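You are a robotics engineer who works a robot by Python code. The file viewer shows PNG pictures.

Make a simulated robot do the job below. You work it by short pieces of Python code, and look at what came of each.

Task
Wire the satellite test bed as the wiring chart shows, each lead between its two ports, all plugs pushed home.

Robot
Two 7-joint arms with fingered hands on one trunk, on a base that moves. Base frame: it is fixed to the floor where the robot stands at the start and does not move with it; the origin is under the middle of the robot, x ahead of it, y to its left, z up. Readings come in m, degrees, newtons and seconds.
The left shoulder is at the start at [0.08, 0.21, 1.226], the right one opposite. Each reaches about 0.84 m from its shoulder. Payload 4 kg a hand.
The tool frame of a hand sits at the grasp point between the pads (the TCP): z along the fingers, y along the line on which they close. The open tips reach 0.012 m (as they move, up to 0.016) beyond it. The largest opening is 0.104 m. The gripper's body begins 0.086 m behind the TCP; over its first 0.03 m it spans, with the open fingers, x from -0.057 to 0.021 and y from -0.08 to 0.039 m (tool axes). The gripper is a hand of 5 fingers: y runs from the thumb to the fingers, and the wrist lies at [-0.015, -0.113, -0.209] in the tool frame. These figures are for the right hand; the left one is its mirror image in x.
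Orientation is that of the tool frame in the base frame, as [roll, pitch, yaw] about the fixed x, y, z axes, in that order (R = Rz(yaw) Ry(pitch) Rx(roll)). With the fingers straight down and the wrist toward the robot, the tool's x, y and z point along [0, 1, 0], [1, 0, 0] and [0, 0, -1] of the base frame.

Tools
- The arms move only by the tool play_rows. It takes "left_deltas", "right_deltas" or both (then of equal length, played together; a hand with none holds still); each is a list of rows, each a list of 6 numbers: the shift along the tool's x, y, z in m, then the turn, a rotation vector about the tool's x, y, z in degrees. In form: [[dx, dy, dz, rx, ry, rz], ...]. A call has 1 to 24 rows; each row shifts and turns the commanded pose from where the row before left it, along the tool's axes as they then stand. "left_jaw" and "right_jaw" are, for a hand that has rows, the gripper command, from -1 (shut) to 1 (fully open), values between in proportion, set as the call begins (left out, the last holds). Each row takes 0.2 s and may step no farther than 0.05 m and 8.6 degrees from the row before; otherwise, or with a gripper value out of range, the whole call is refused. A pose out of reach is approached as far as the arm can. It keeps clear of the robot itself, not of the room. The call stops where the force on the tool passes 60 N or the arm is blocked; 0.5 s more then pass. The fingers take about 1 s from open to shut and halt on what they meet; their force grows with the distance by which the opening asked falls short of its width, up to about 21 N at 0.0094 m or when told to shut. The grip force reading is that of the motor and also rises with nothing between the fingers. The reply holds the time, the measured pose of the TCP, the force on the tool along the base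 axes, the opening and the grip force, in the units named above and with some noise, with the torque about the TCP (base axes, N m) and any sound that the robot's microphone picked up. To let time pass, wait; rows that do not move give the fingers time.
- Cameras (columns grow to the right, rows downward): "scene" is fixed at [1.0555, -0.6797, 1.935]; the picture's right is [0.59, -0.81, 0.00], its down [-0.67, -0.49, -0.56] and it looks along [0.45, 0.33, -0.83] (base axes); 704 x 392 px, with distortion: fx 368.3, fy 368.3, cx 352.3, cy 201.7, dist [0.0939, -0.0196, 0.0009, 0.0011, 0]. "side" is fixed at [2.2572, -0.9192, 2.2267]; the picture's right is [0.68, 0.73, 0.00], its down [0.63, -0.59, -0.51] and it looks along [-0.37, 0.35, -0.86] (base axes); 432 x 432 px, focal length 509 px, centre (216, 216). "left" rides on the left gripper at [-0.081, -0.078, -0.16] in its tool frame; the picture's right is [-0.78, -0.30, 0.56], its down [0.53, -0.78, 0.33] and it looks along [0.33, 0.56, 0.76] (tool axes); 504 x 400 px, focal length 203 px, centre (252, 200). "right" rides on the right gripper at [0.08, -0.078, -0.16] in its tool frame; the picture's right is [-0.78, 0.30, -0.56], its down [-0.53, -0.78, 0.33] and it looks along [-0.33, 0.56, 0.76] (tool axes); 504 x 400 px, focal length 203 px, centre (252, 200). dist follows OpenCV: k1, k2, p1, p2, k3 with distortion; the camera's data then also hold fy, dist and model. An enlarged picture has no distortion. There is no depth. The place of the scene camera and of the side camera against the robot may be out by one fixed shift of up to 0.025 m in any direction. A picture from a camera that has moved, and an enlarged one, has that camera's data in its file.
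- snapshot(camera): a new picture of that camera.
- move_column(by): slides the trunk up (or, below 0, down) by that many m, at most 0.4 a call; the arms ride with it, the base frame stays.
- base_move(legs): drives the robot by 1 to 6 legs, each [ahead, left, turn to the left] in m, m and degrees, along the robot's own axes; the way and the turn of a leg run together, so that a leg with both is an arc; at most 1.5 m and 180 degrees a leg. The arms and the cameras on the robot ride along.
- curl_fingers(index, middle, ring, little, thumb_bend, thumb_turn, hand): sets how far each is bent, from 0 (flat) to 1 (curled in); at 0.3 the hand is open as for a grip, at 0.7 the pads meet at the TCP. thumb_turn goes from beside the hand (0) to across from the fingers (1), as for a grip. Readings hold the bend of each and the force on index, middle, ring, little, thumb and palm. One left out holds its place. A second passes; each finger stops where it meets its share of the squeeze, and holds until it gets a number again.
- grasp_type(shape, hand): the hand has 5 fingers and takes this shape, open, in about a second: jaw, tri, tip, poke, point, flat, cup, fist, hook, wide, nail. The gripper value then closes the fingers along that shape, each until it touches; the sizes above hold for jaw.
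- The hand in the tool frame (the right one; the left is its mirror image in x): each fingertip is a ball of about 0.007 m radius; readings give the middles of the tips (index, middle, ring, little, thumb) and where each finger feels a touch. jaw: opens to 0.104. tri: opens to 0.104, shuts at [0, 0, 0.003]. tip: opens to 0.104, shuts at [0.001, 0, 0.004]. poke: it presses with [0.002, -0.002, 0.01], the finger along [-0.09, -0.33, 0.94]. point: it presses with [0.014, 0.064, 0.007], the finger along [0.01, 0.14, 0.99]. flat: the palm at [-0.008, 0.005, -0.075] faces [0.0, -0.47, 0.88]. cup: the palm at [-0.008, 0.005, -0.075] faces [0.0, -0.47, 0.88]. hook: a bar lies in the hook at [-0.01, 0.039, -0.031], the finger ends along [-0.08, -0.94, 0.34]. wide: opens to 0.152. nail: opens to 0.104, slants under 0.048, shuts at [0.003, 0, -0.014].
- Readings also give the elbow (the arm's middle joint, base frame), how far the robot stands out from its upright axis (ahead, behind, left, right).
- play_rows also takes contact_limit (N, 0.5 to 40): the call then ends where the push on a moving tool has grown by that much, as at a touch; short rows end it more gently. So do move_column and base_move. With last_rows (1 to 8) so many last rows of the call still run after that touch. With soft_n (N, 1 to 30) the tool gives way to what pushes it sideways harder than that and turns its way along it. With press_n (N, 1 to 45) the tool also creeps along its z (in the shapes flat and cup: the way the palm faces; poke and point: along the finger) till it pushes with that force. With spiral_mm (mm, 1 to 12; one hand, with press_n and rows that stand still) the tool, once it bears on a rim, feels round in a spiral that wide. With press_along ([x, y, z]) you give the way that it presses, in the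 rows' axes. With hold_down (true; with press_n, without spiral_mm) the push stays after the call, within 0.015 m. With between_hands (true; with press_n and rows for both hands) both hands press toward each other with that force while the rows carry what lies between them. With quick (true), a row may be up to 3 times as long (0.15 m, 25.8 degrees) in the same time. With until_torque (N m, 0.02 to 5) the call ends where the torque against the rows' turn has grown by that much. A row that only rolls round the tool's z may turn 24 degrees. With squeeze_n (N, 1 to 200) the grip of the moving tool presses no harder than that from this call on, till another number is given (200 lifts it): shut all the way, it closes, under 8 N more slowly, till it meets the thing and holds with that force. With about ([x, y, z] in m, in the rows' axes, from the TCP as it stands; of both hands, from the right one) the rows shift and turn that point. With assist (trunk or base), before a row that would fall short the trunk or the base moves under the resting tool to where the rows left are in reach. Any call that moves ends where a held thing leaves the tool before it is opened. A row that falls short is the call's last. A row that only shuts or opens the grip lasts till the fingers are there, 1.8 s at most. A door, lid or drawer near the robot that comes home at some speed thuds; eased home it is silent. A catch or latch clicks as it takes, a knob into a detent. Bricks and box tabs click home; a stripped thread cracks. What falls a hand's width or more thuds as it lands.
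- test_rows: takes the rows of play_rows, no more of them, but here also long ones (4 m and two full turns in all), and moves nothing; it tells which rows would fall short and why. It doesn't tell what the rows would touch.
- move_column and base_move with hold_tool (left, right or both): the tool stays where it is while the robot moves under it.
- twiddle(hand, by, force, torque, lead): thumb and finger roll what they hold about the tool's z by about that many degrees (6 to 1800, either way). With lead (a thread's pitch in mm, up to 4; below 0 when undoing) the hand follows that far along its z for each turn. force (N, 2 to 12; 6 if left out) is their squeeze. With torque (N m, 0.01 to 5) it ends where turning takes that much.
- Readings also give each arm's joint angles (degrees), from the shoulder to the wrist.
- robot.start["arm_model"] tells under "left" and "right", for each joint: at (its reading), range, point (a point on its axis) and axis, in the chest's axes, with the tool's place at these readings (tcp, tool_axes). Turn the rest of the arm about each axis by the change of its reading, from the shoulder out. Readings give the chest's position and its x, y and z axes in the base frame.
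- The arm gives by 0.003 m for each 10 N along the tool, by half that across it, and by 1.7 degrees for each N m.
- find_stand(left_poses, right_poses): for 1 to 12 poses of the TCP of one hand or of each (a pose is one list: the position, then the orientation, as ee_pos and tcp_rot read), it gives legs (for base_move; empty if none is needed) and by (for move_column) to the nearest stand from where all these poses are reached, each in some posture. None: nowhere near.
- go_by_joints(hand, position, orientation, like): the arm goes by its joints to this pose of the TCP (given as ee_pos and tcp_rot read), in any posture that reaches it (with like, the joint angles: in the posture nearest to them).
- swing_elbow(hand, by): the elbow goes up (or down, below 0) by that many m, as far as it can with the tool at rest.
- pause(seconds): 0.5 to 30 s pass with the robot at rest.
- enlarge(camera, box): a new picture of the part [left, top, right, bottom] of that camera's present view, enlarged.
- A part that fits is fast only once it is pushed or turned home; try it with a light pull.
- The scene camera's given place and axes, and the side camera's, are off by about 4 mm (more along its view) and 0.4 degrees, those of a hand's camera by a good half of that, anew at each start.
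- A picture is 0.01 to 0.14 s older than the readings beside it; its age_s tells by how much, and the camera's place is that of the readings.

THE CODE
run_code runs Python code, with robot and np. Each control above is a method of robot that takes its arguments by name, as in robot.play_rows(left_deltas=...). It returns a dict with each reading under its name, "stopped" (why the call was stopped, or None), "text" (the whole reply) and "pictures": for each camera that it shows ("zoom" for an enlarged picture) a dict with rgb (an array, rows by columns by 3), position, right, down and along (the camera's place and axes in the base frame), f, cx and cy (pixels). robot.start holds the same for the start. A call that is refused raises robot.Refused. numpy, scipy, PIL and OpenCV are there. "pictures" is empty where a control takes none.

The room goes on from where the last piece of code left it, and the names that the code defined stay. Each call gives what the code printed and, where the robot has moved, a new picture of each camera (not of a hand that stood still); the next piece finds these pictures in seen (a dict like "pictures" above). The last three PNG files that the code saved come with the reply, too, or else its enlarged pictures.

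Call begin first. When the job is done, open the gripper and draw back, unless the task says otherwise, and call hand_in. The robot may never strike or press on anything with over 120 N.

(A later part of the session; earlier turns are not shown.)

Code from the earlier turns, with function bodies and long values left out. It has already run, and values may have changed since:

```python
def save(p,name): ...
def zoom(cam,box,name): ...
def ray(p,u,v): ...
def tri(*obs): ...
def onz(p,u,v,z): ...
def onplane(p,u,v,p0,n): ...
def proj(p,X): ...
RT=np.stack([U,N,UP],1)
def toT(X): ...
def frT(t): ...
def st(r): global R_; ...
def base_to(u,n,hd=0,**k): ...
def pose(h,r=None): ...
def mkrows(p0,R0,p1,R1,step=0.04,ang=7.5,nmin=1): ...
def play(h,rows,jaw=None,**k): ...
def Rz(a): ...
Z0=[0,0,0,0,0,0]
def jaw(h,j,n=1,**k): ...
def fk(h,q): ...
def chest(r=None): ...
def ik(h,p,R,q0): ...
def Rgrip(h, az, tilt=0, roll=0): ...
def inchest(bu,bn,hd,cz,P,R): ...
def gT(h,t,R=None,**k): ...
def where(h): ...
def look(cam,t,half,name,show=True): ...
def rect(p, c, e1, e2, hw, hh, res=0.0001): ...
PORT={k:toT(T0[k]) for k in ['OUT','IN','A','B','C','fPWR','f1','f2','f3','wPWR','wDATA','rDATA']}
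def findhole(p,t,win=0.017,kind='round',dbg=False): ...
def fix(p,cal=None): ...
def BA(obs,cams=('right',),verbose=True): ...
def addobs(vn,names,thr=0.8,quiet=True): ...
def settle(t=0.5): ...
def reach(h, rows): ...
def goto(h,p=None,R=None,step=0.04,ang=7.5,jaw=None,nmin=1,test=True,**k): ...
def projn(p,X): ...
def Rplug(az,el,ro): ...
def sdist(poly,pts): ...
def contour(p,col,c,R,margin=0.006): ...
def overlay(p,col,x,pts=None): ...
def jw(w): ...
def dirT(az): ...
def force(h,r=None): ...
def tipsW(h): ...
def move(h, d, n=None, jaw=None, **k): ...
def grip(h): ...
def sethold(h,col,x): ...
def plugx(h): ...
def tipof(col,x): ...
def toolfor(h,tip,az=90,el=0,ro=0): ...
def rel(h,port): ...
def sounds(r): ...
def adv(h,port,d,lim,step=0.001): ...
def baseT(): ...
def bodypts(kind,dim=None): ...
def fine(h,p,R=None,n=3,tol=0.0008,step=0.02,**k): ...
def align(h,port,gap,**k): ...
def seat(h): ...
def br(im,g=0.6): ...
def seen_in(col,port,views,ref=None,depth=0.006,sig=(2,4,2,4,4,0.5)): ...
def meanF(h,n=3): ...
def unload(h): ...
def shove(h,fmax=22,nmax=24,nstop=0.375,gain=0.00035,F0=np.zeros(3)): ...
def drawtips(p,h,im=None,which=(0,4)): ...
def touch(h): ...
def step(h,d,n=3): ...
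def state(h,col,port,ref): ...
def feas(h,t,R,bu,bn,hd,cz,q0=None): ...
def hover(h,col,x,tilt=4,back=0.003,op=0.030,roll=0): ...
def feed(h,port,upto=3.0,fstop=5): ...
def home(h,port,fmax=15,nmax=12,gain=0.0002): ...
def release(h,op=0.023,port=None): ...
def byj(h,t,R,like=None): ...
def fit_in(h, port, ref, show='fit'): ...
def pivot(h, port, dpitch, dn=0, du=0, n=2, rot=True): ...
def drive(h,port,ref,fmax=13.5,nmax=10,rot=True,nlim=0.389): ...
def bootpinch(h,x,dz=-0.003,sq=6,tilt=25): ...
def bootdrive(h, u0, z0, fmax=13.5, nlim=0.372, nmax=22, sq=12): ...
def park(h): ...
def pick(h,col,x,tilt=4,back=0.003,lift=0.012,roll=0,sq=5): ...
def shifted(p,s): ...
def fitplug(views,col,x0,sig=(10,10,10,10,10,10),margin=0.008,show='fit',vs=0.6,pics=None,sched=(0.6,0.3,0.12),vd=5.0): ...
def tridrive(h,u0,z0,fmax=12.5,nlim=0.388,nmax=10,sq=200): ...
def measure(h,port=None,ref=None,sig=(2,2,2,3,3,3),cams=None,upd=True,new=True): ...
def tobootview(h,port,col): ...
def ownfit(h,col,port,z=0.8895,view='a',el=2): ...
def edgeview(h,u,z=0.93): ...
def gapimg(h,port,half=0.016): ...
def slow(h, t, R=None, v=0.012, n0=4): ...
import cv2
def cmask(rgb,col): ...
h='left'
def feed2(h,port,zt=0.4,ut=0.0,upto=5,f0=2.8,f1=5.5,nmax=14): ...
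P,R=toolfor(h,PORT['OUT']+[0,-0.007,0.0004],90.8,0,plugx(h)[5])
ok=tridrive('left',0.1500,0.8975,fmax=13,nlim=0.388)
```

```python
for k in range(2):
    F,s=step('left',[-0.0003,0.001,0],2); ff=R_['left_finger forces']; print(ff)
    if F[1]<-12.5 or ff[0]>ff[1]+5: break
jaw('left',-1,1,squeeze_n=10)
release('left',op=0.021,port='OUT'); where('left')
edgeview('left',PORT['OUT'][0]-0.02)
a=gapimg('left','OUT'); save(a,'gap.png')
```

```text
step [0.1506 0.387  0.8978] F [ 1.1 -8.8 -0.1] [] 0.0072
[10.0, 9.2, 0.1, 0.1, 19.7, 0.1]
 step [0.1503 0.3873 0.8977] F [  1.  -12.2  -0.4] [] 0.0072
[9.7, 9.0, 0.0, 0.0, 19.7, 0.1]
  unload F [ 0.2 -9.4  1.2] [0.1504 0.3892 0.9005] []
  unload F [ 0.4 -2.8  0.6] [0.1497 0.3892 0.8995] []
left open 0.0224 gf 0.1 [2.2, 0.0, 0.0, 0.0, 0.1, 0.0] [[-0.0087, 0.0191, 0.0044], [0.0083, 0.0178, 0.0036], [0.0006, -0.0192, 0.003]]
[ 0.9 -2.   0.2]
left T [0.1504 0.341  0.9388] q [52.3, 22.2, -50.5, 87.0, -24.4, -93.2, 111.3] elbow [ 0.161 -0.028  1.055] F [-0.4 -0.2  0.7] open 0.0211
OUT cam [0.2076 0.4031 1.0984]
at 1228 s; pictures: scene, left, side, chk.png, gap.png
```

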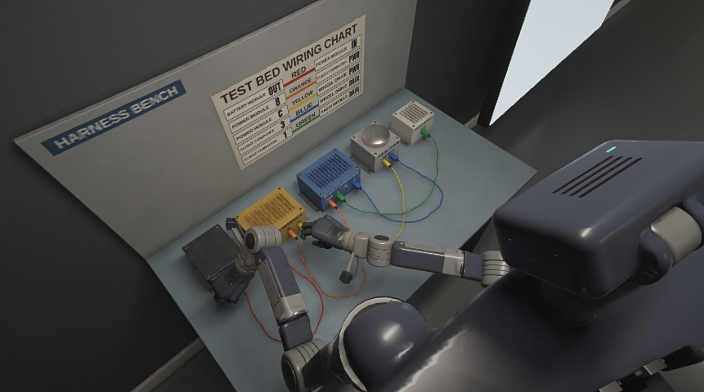

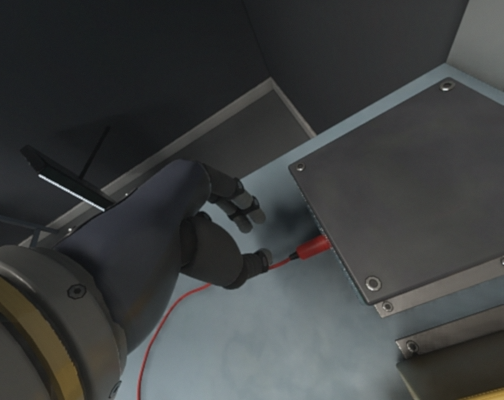

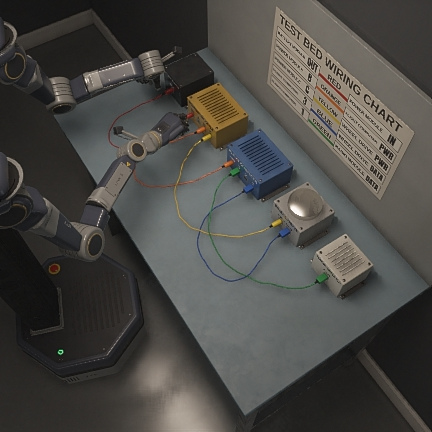

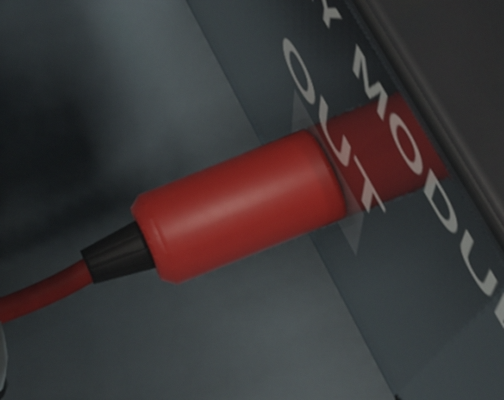

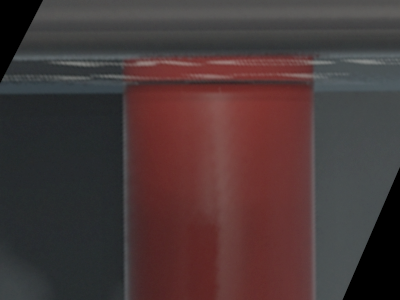

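```python
gT('left',[0.15,0.28,1.0],Rgrip('left',70,10,0))
gT('right',[0.50,0.20,1.0],Rgrip('right',185,0,36)); settle(); where('right')
s=robot.snapshot(camera='right')['pictures']['right']
save(cv2.resize(s['rgb'],(1008,800),interpolation=cv2.INTER_CUBIC),'r.png')
a=look('right',[0.27,0.40,0.89],0.2,'p1',show=False); b=look('right',[0.37,0.40,0.89],0.11,'p2',show=False)
save(np.hstack([br(a['rgb'],0.8),br(b['rgb'],0.8)]),'p.png')
z=robot.enlarge(camera='scene',box=[205,10,375,175])['pictures']['zoom']; save(cv2.resize(z['rgb'],None,fx=1.6,fy=1.6,interpolation=cv2.INTER_CUBIC),'chart.png')
```

```text
right T [0.5013 0.1965 0.9988] q [-4.9, -6.8, -33.2, 103.7, -30.0, -27.9, 27.1] elbow [ 0.625 -0.299  1.042] F [-1.2  0.9 -0.1] open 0.0211
at 1231 s; pictures: scene, right, left, side, r.png, p.png, chart.png
```

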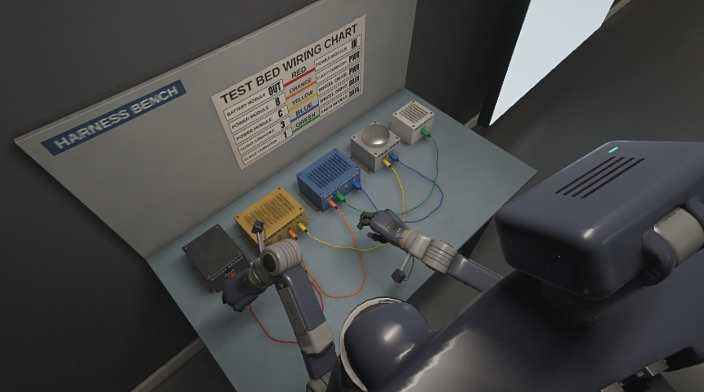

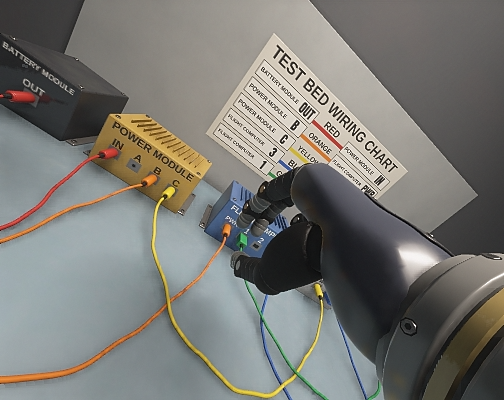

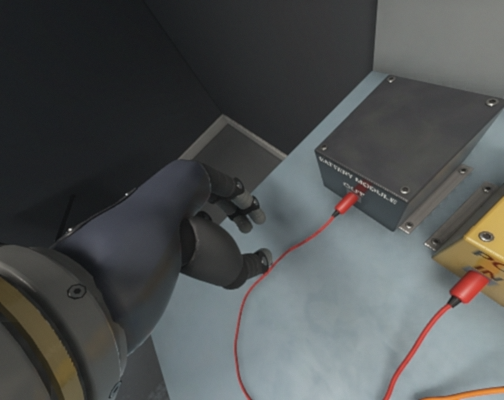

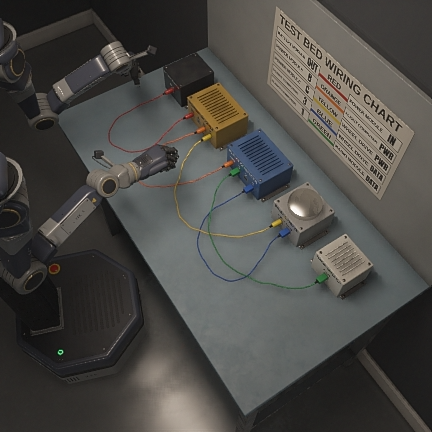

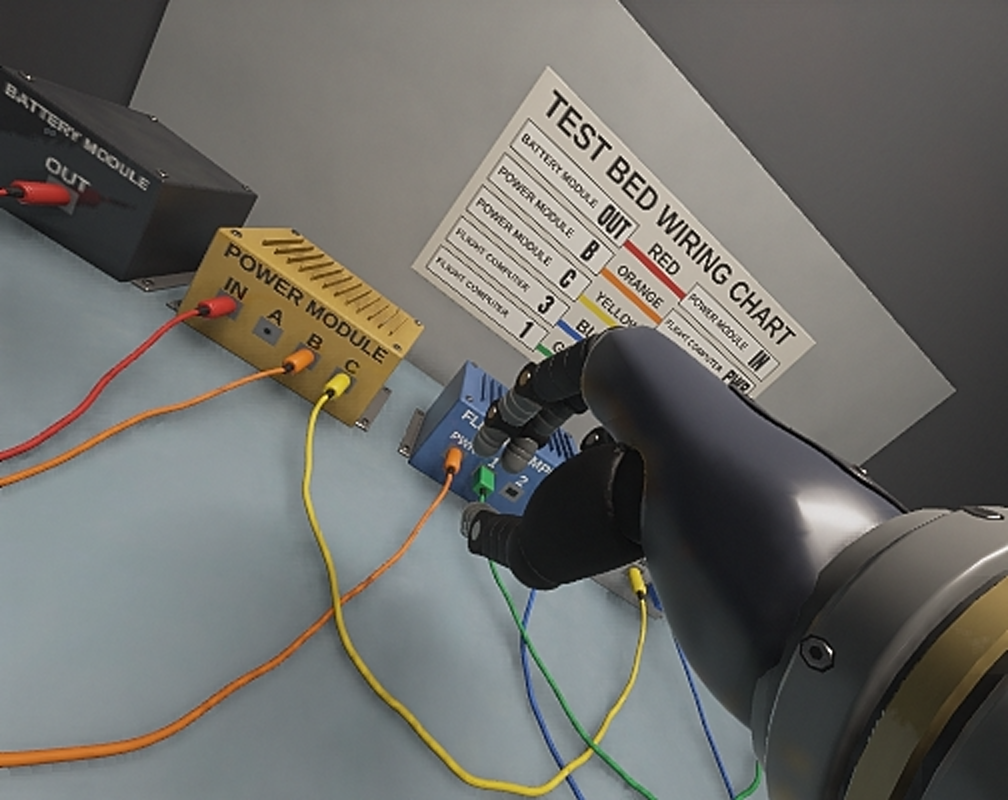

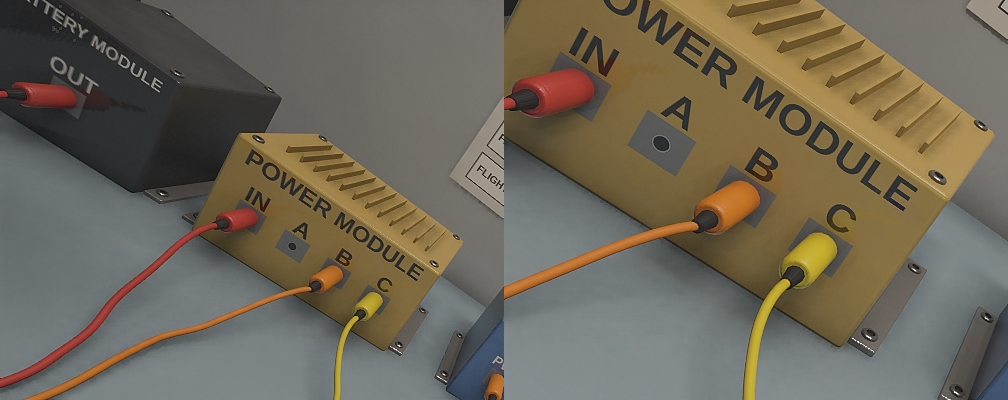

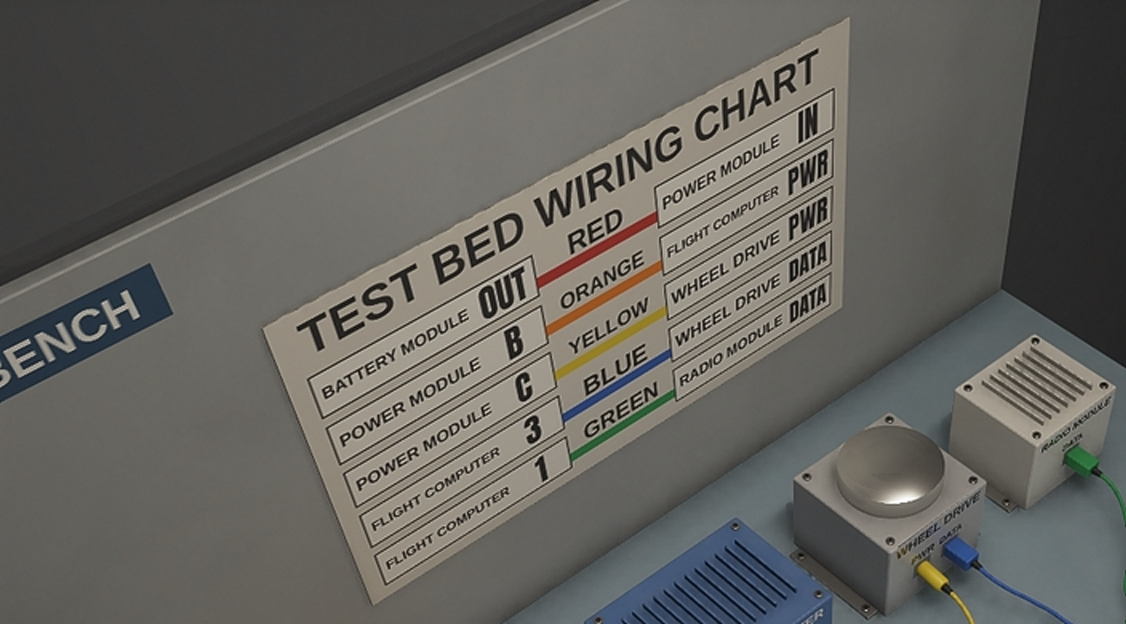

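```python
gT('right',[0.66,0.12,1.06],Rgrip('right',160,0,20),jaw=1.0); where('right')
settle()
a=look('right',[0.59,0.40,0.89],0.11,'p1',show=False)
gT('left',[0.2,0.18,1.08],Rgrip('left',30,0,10),jaw=1.0); where('left')
base_to(0.45,-0.40,-19.9); where('left'); where('right'); grip('left'); grip('right')
r=robot.pause(seconds=3); print(sounds(r))
z1=robot.enlarge(camera='scene',box=[170,170,380,300])['pictures']['zoom']
z2=robot.enlarge(camera='scene',box=[290,95,460,225])['pictures']['zoom']
z3=robot.enlarge(camera='side',box=[90,50,380,340])['pictures']['zoom']
save(cv2.resize(z1['rgb'],None,fx=1.5,fy=1.5,interpolation=cv2.INTER_CUBIC),'z1.png'); save(cv2.resize(z2['rgb'],None,fx=1.5,fy=1.5,interpolation=cv2.INTER_CUBIC),'z2.png'); save(cv2.resize(z3['rgb'],None,fx=2,fy=2,interpolation=cv2.INTER_CUBIC),'z3.png')
```

```text
right T [0.6547 0.1213 1.0603] q [2.1, -6.3, -25.3, 128.3, -22.7, -68.5, 20.0] elbow [ 0.613 -0.295  1.04 ] F [-0.3  0.6  0. ] open 0.0971
left T [0.2012 0.1802 1.0786] q [73.9, -11.4, -61.9, 140.4, -33.6, -90.4, 19.5] elbow [ 0.271 -0.158  1.043] F [ 0.8 -0.4  0.7] open 0.0982
base [ 0.4446 -0.4008] -20.019999999999996 None
left T [0.2459 0.0313 1.0802] q [73.9, -11.0, -62.0, 140.3, -33.5, -90.6, 19.7] elbow [ 0.319 -0.308  1.044] F [0.3 0.1 0.4] open 0.0982
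right T [ 0.7009 -0.0306  1.0601] q [2.1, -6.0, -25.4, 128.0, -22.7, -68.5, 20.1] elbow [ 0.657 -0.448  1.039] F [ 0.4 -0.6 -0.3] open 0.0971
left open 0.0982 gf 0.0 [0.0, 0.0, 0.0, 0.0, 0.0, 0.0] [[-0.0088, 0.0592, 0.003], [0.0084, 0.0593, 0.0042], [0.0002, -0.0591, 0.0008]]
right open 0.0971 gf 0.0 [0.0, 0.1, 0.0, 0.0, 0.1, 0.0] [[0.0083, 0.0559, 0.0029], [-0.0086, 0.0598, 0.0044], [0.0002, -0.0591, 0.0017]]
[]
at 1241 s; pictures: scene, right, left, side, z1.png, z2.png, z3.png
```

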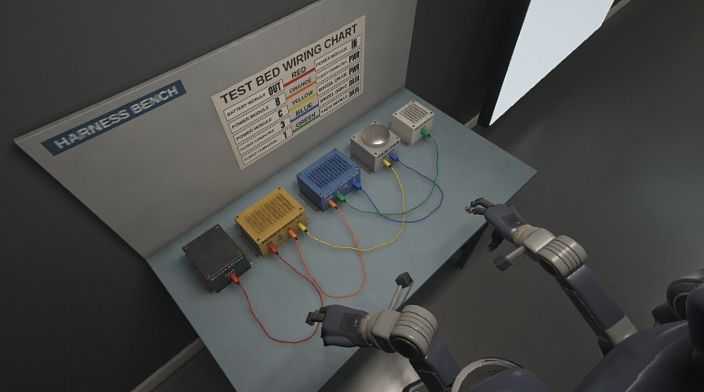

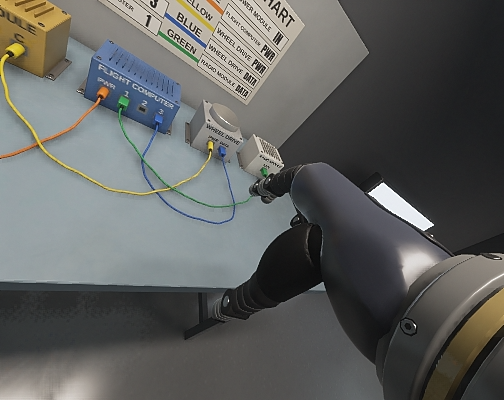

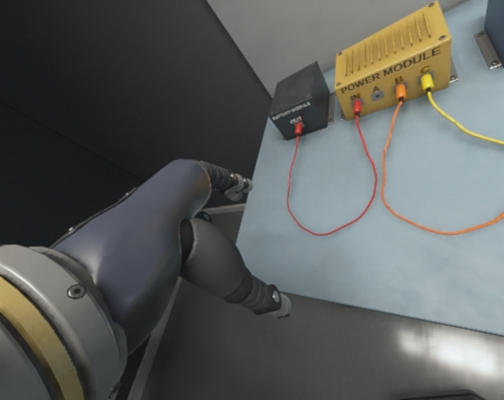

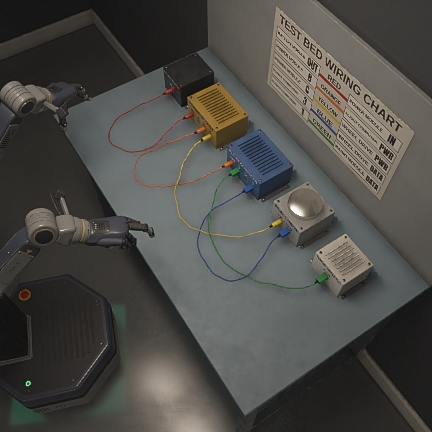

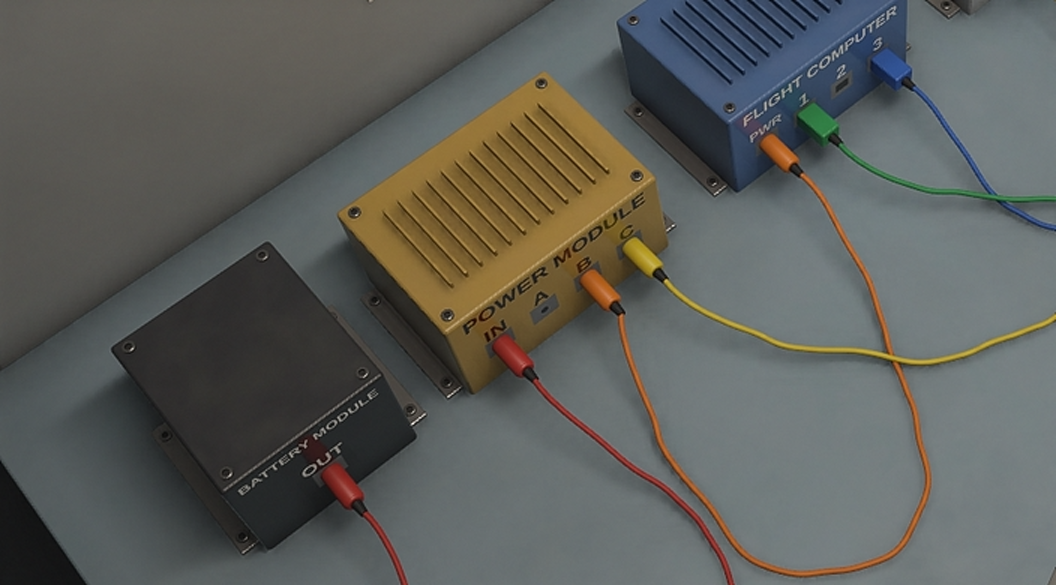

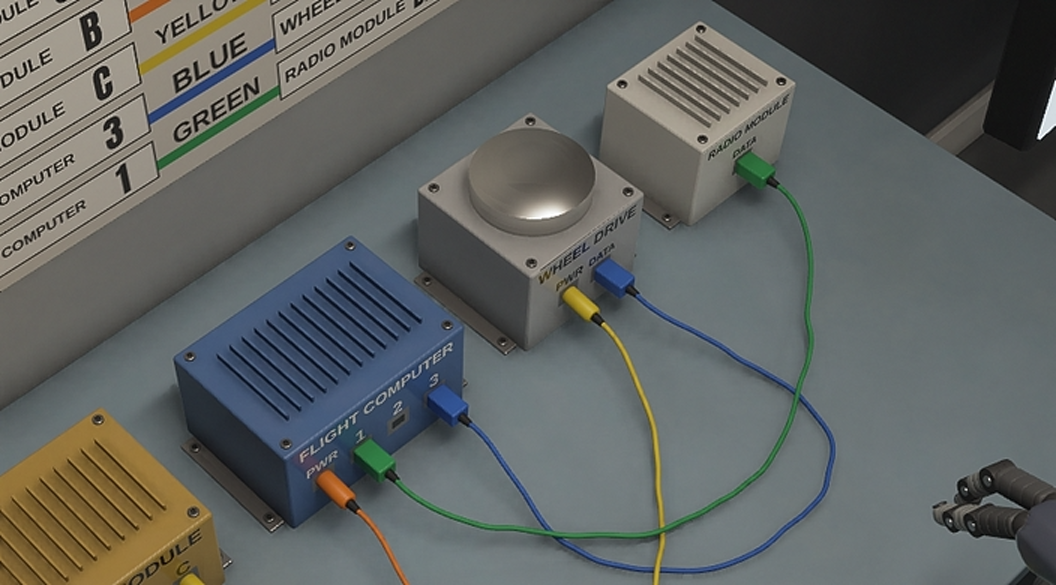

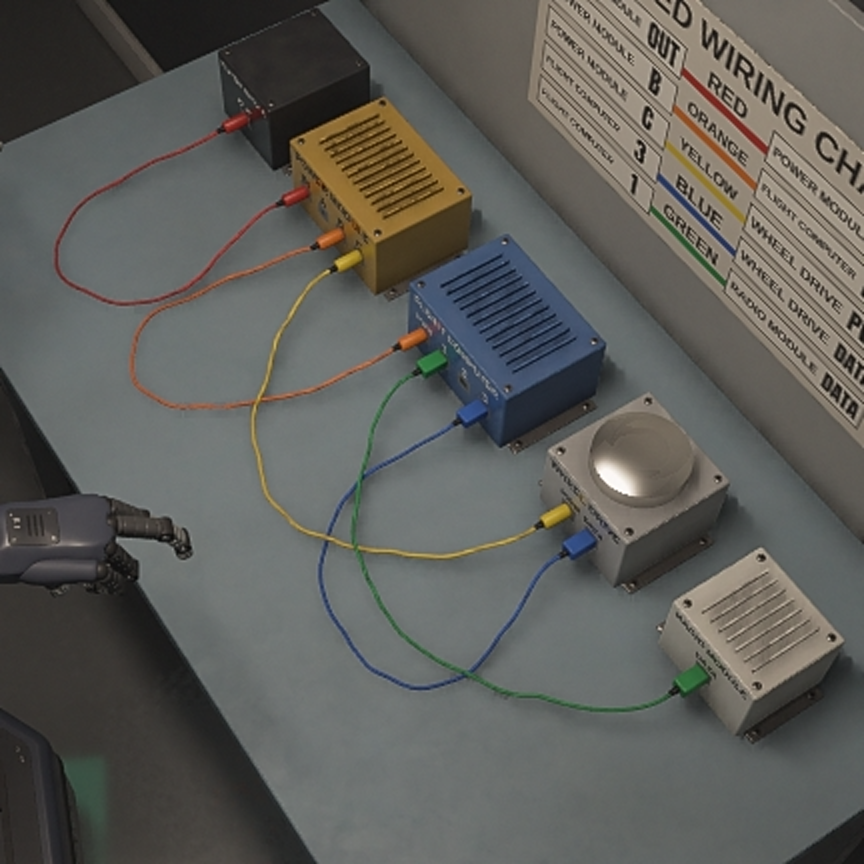

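Request:
hand_in()

```text
Handed in.
```

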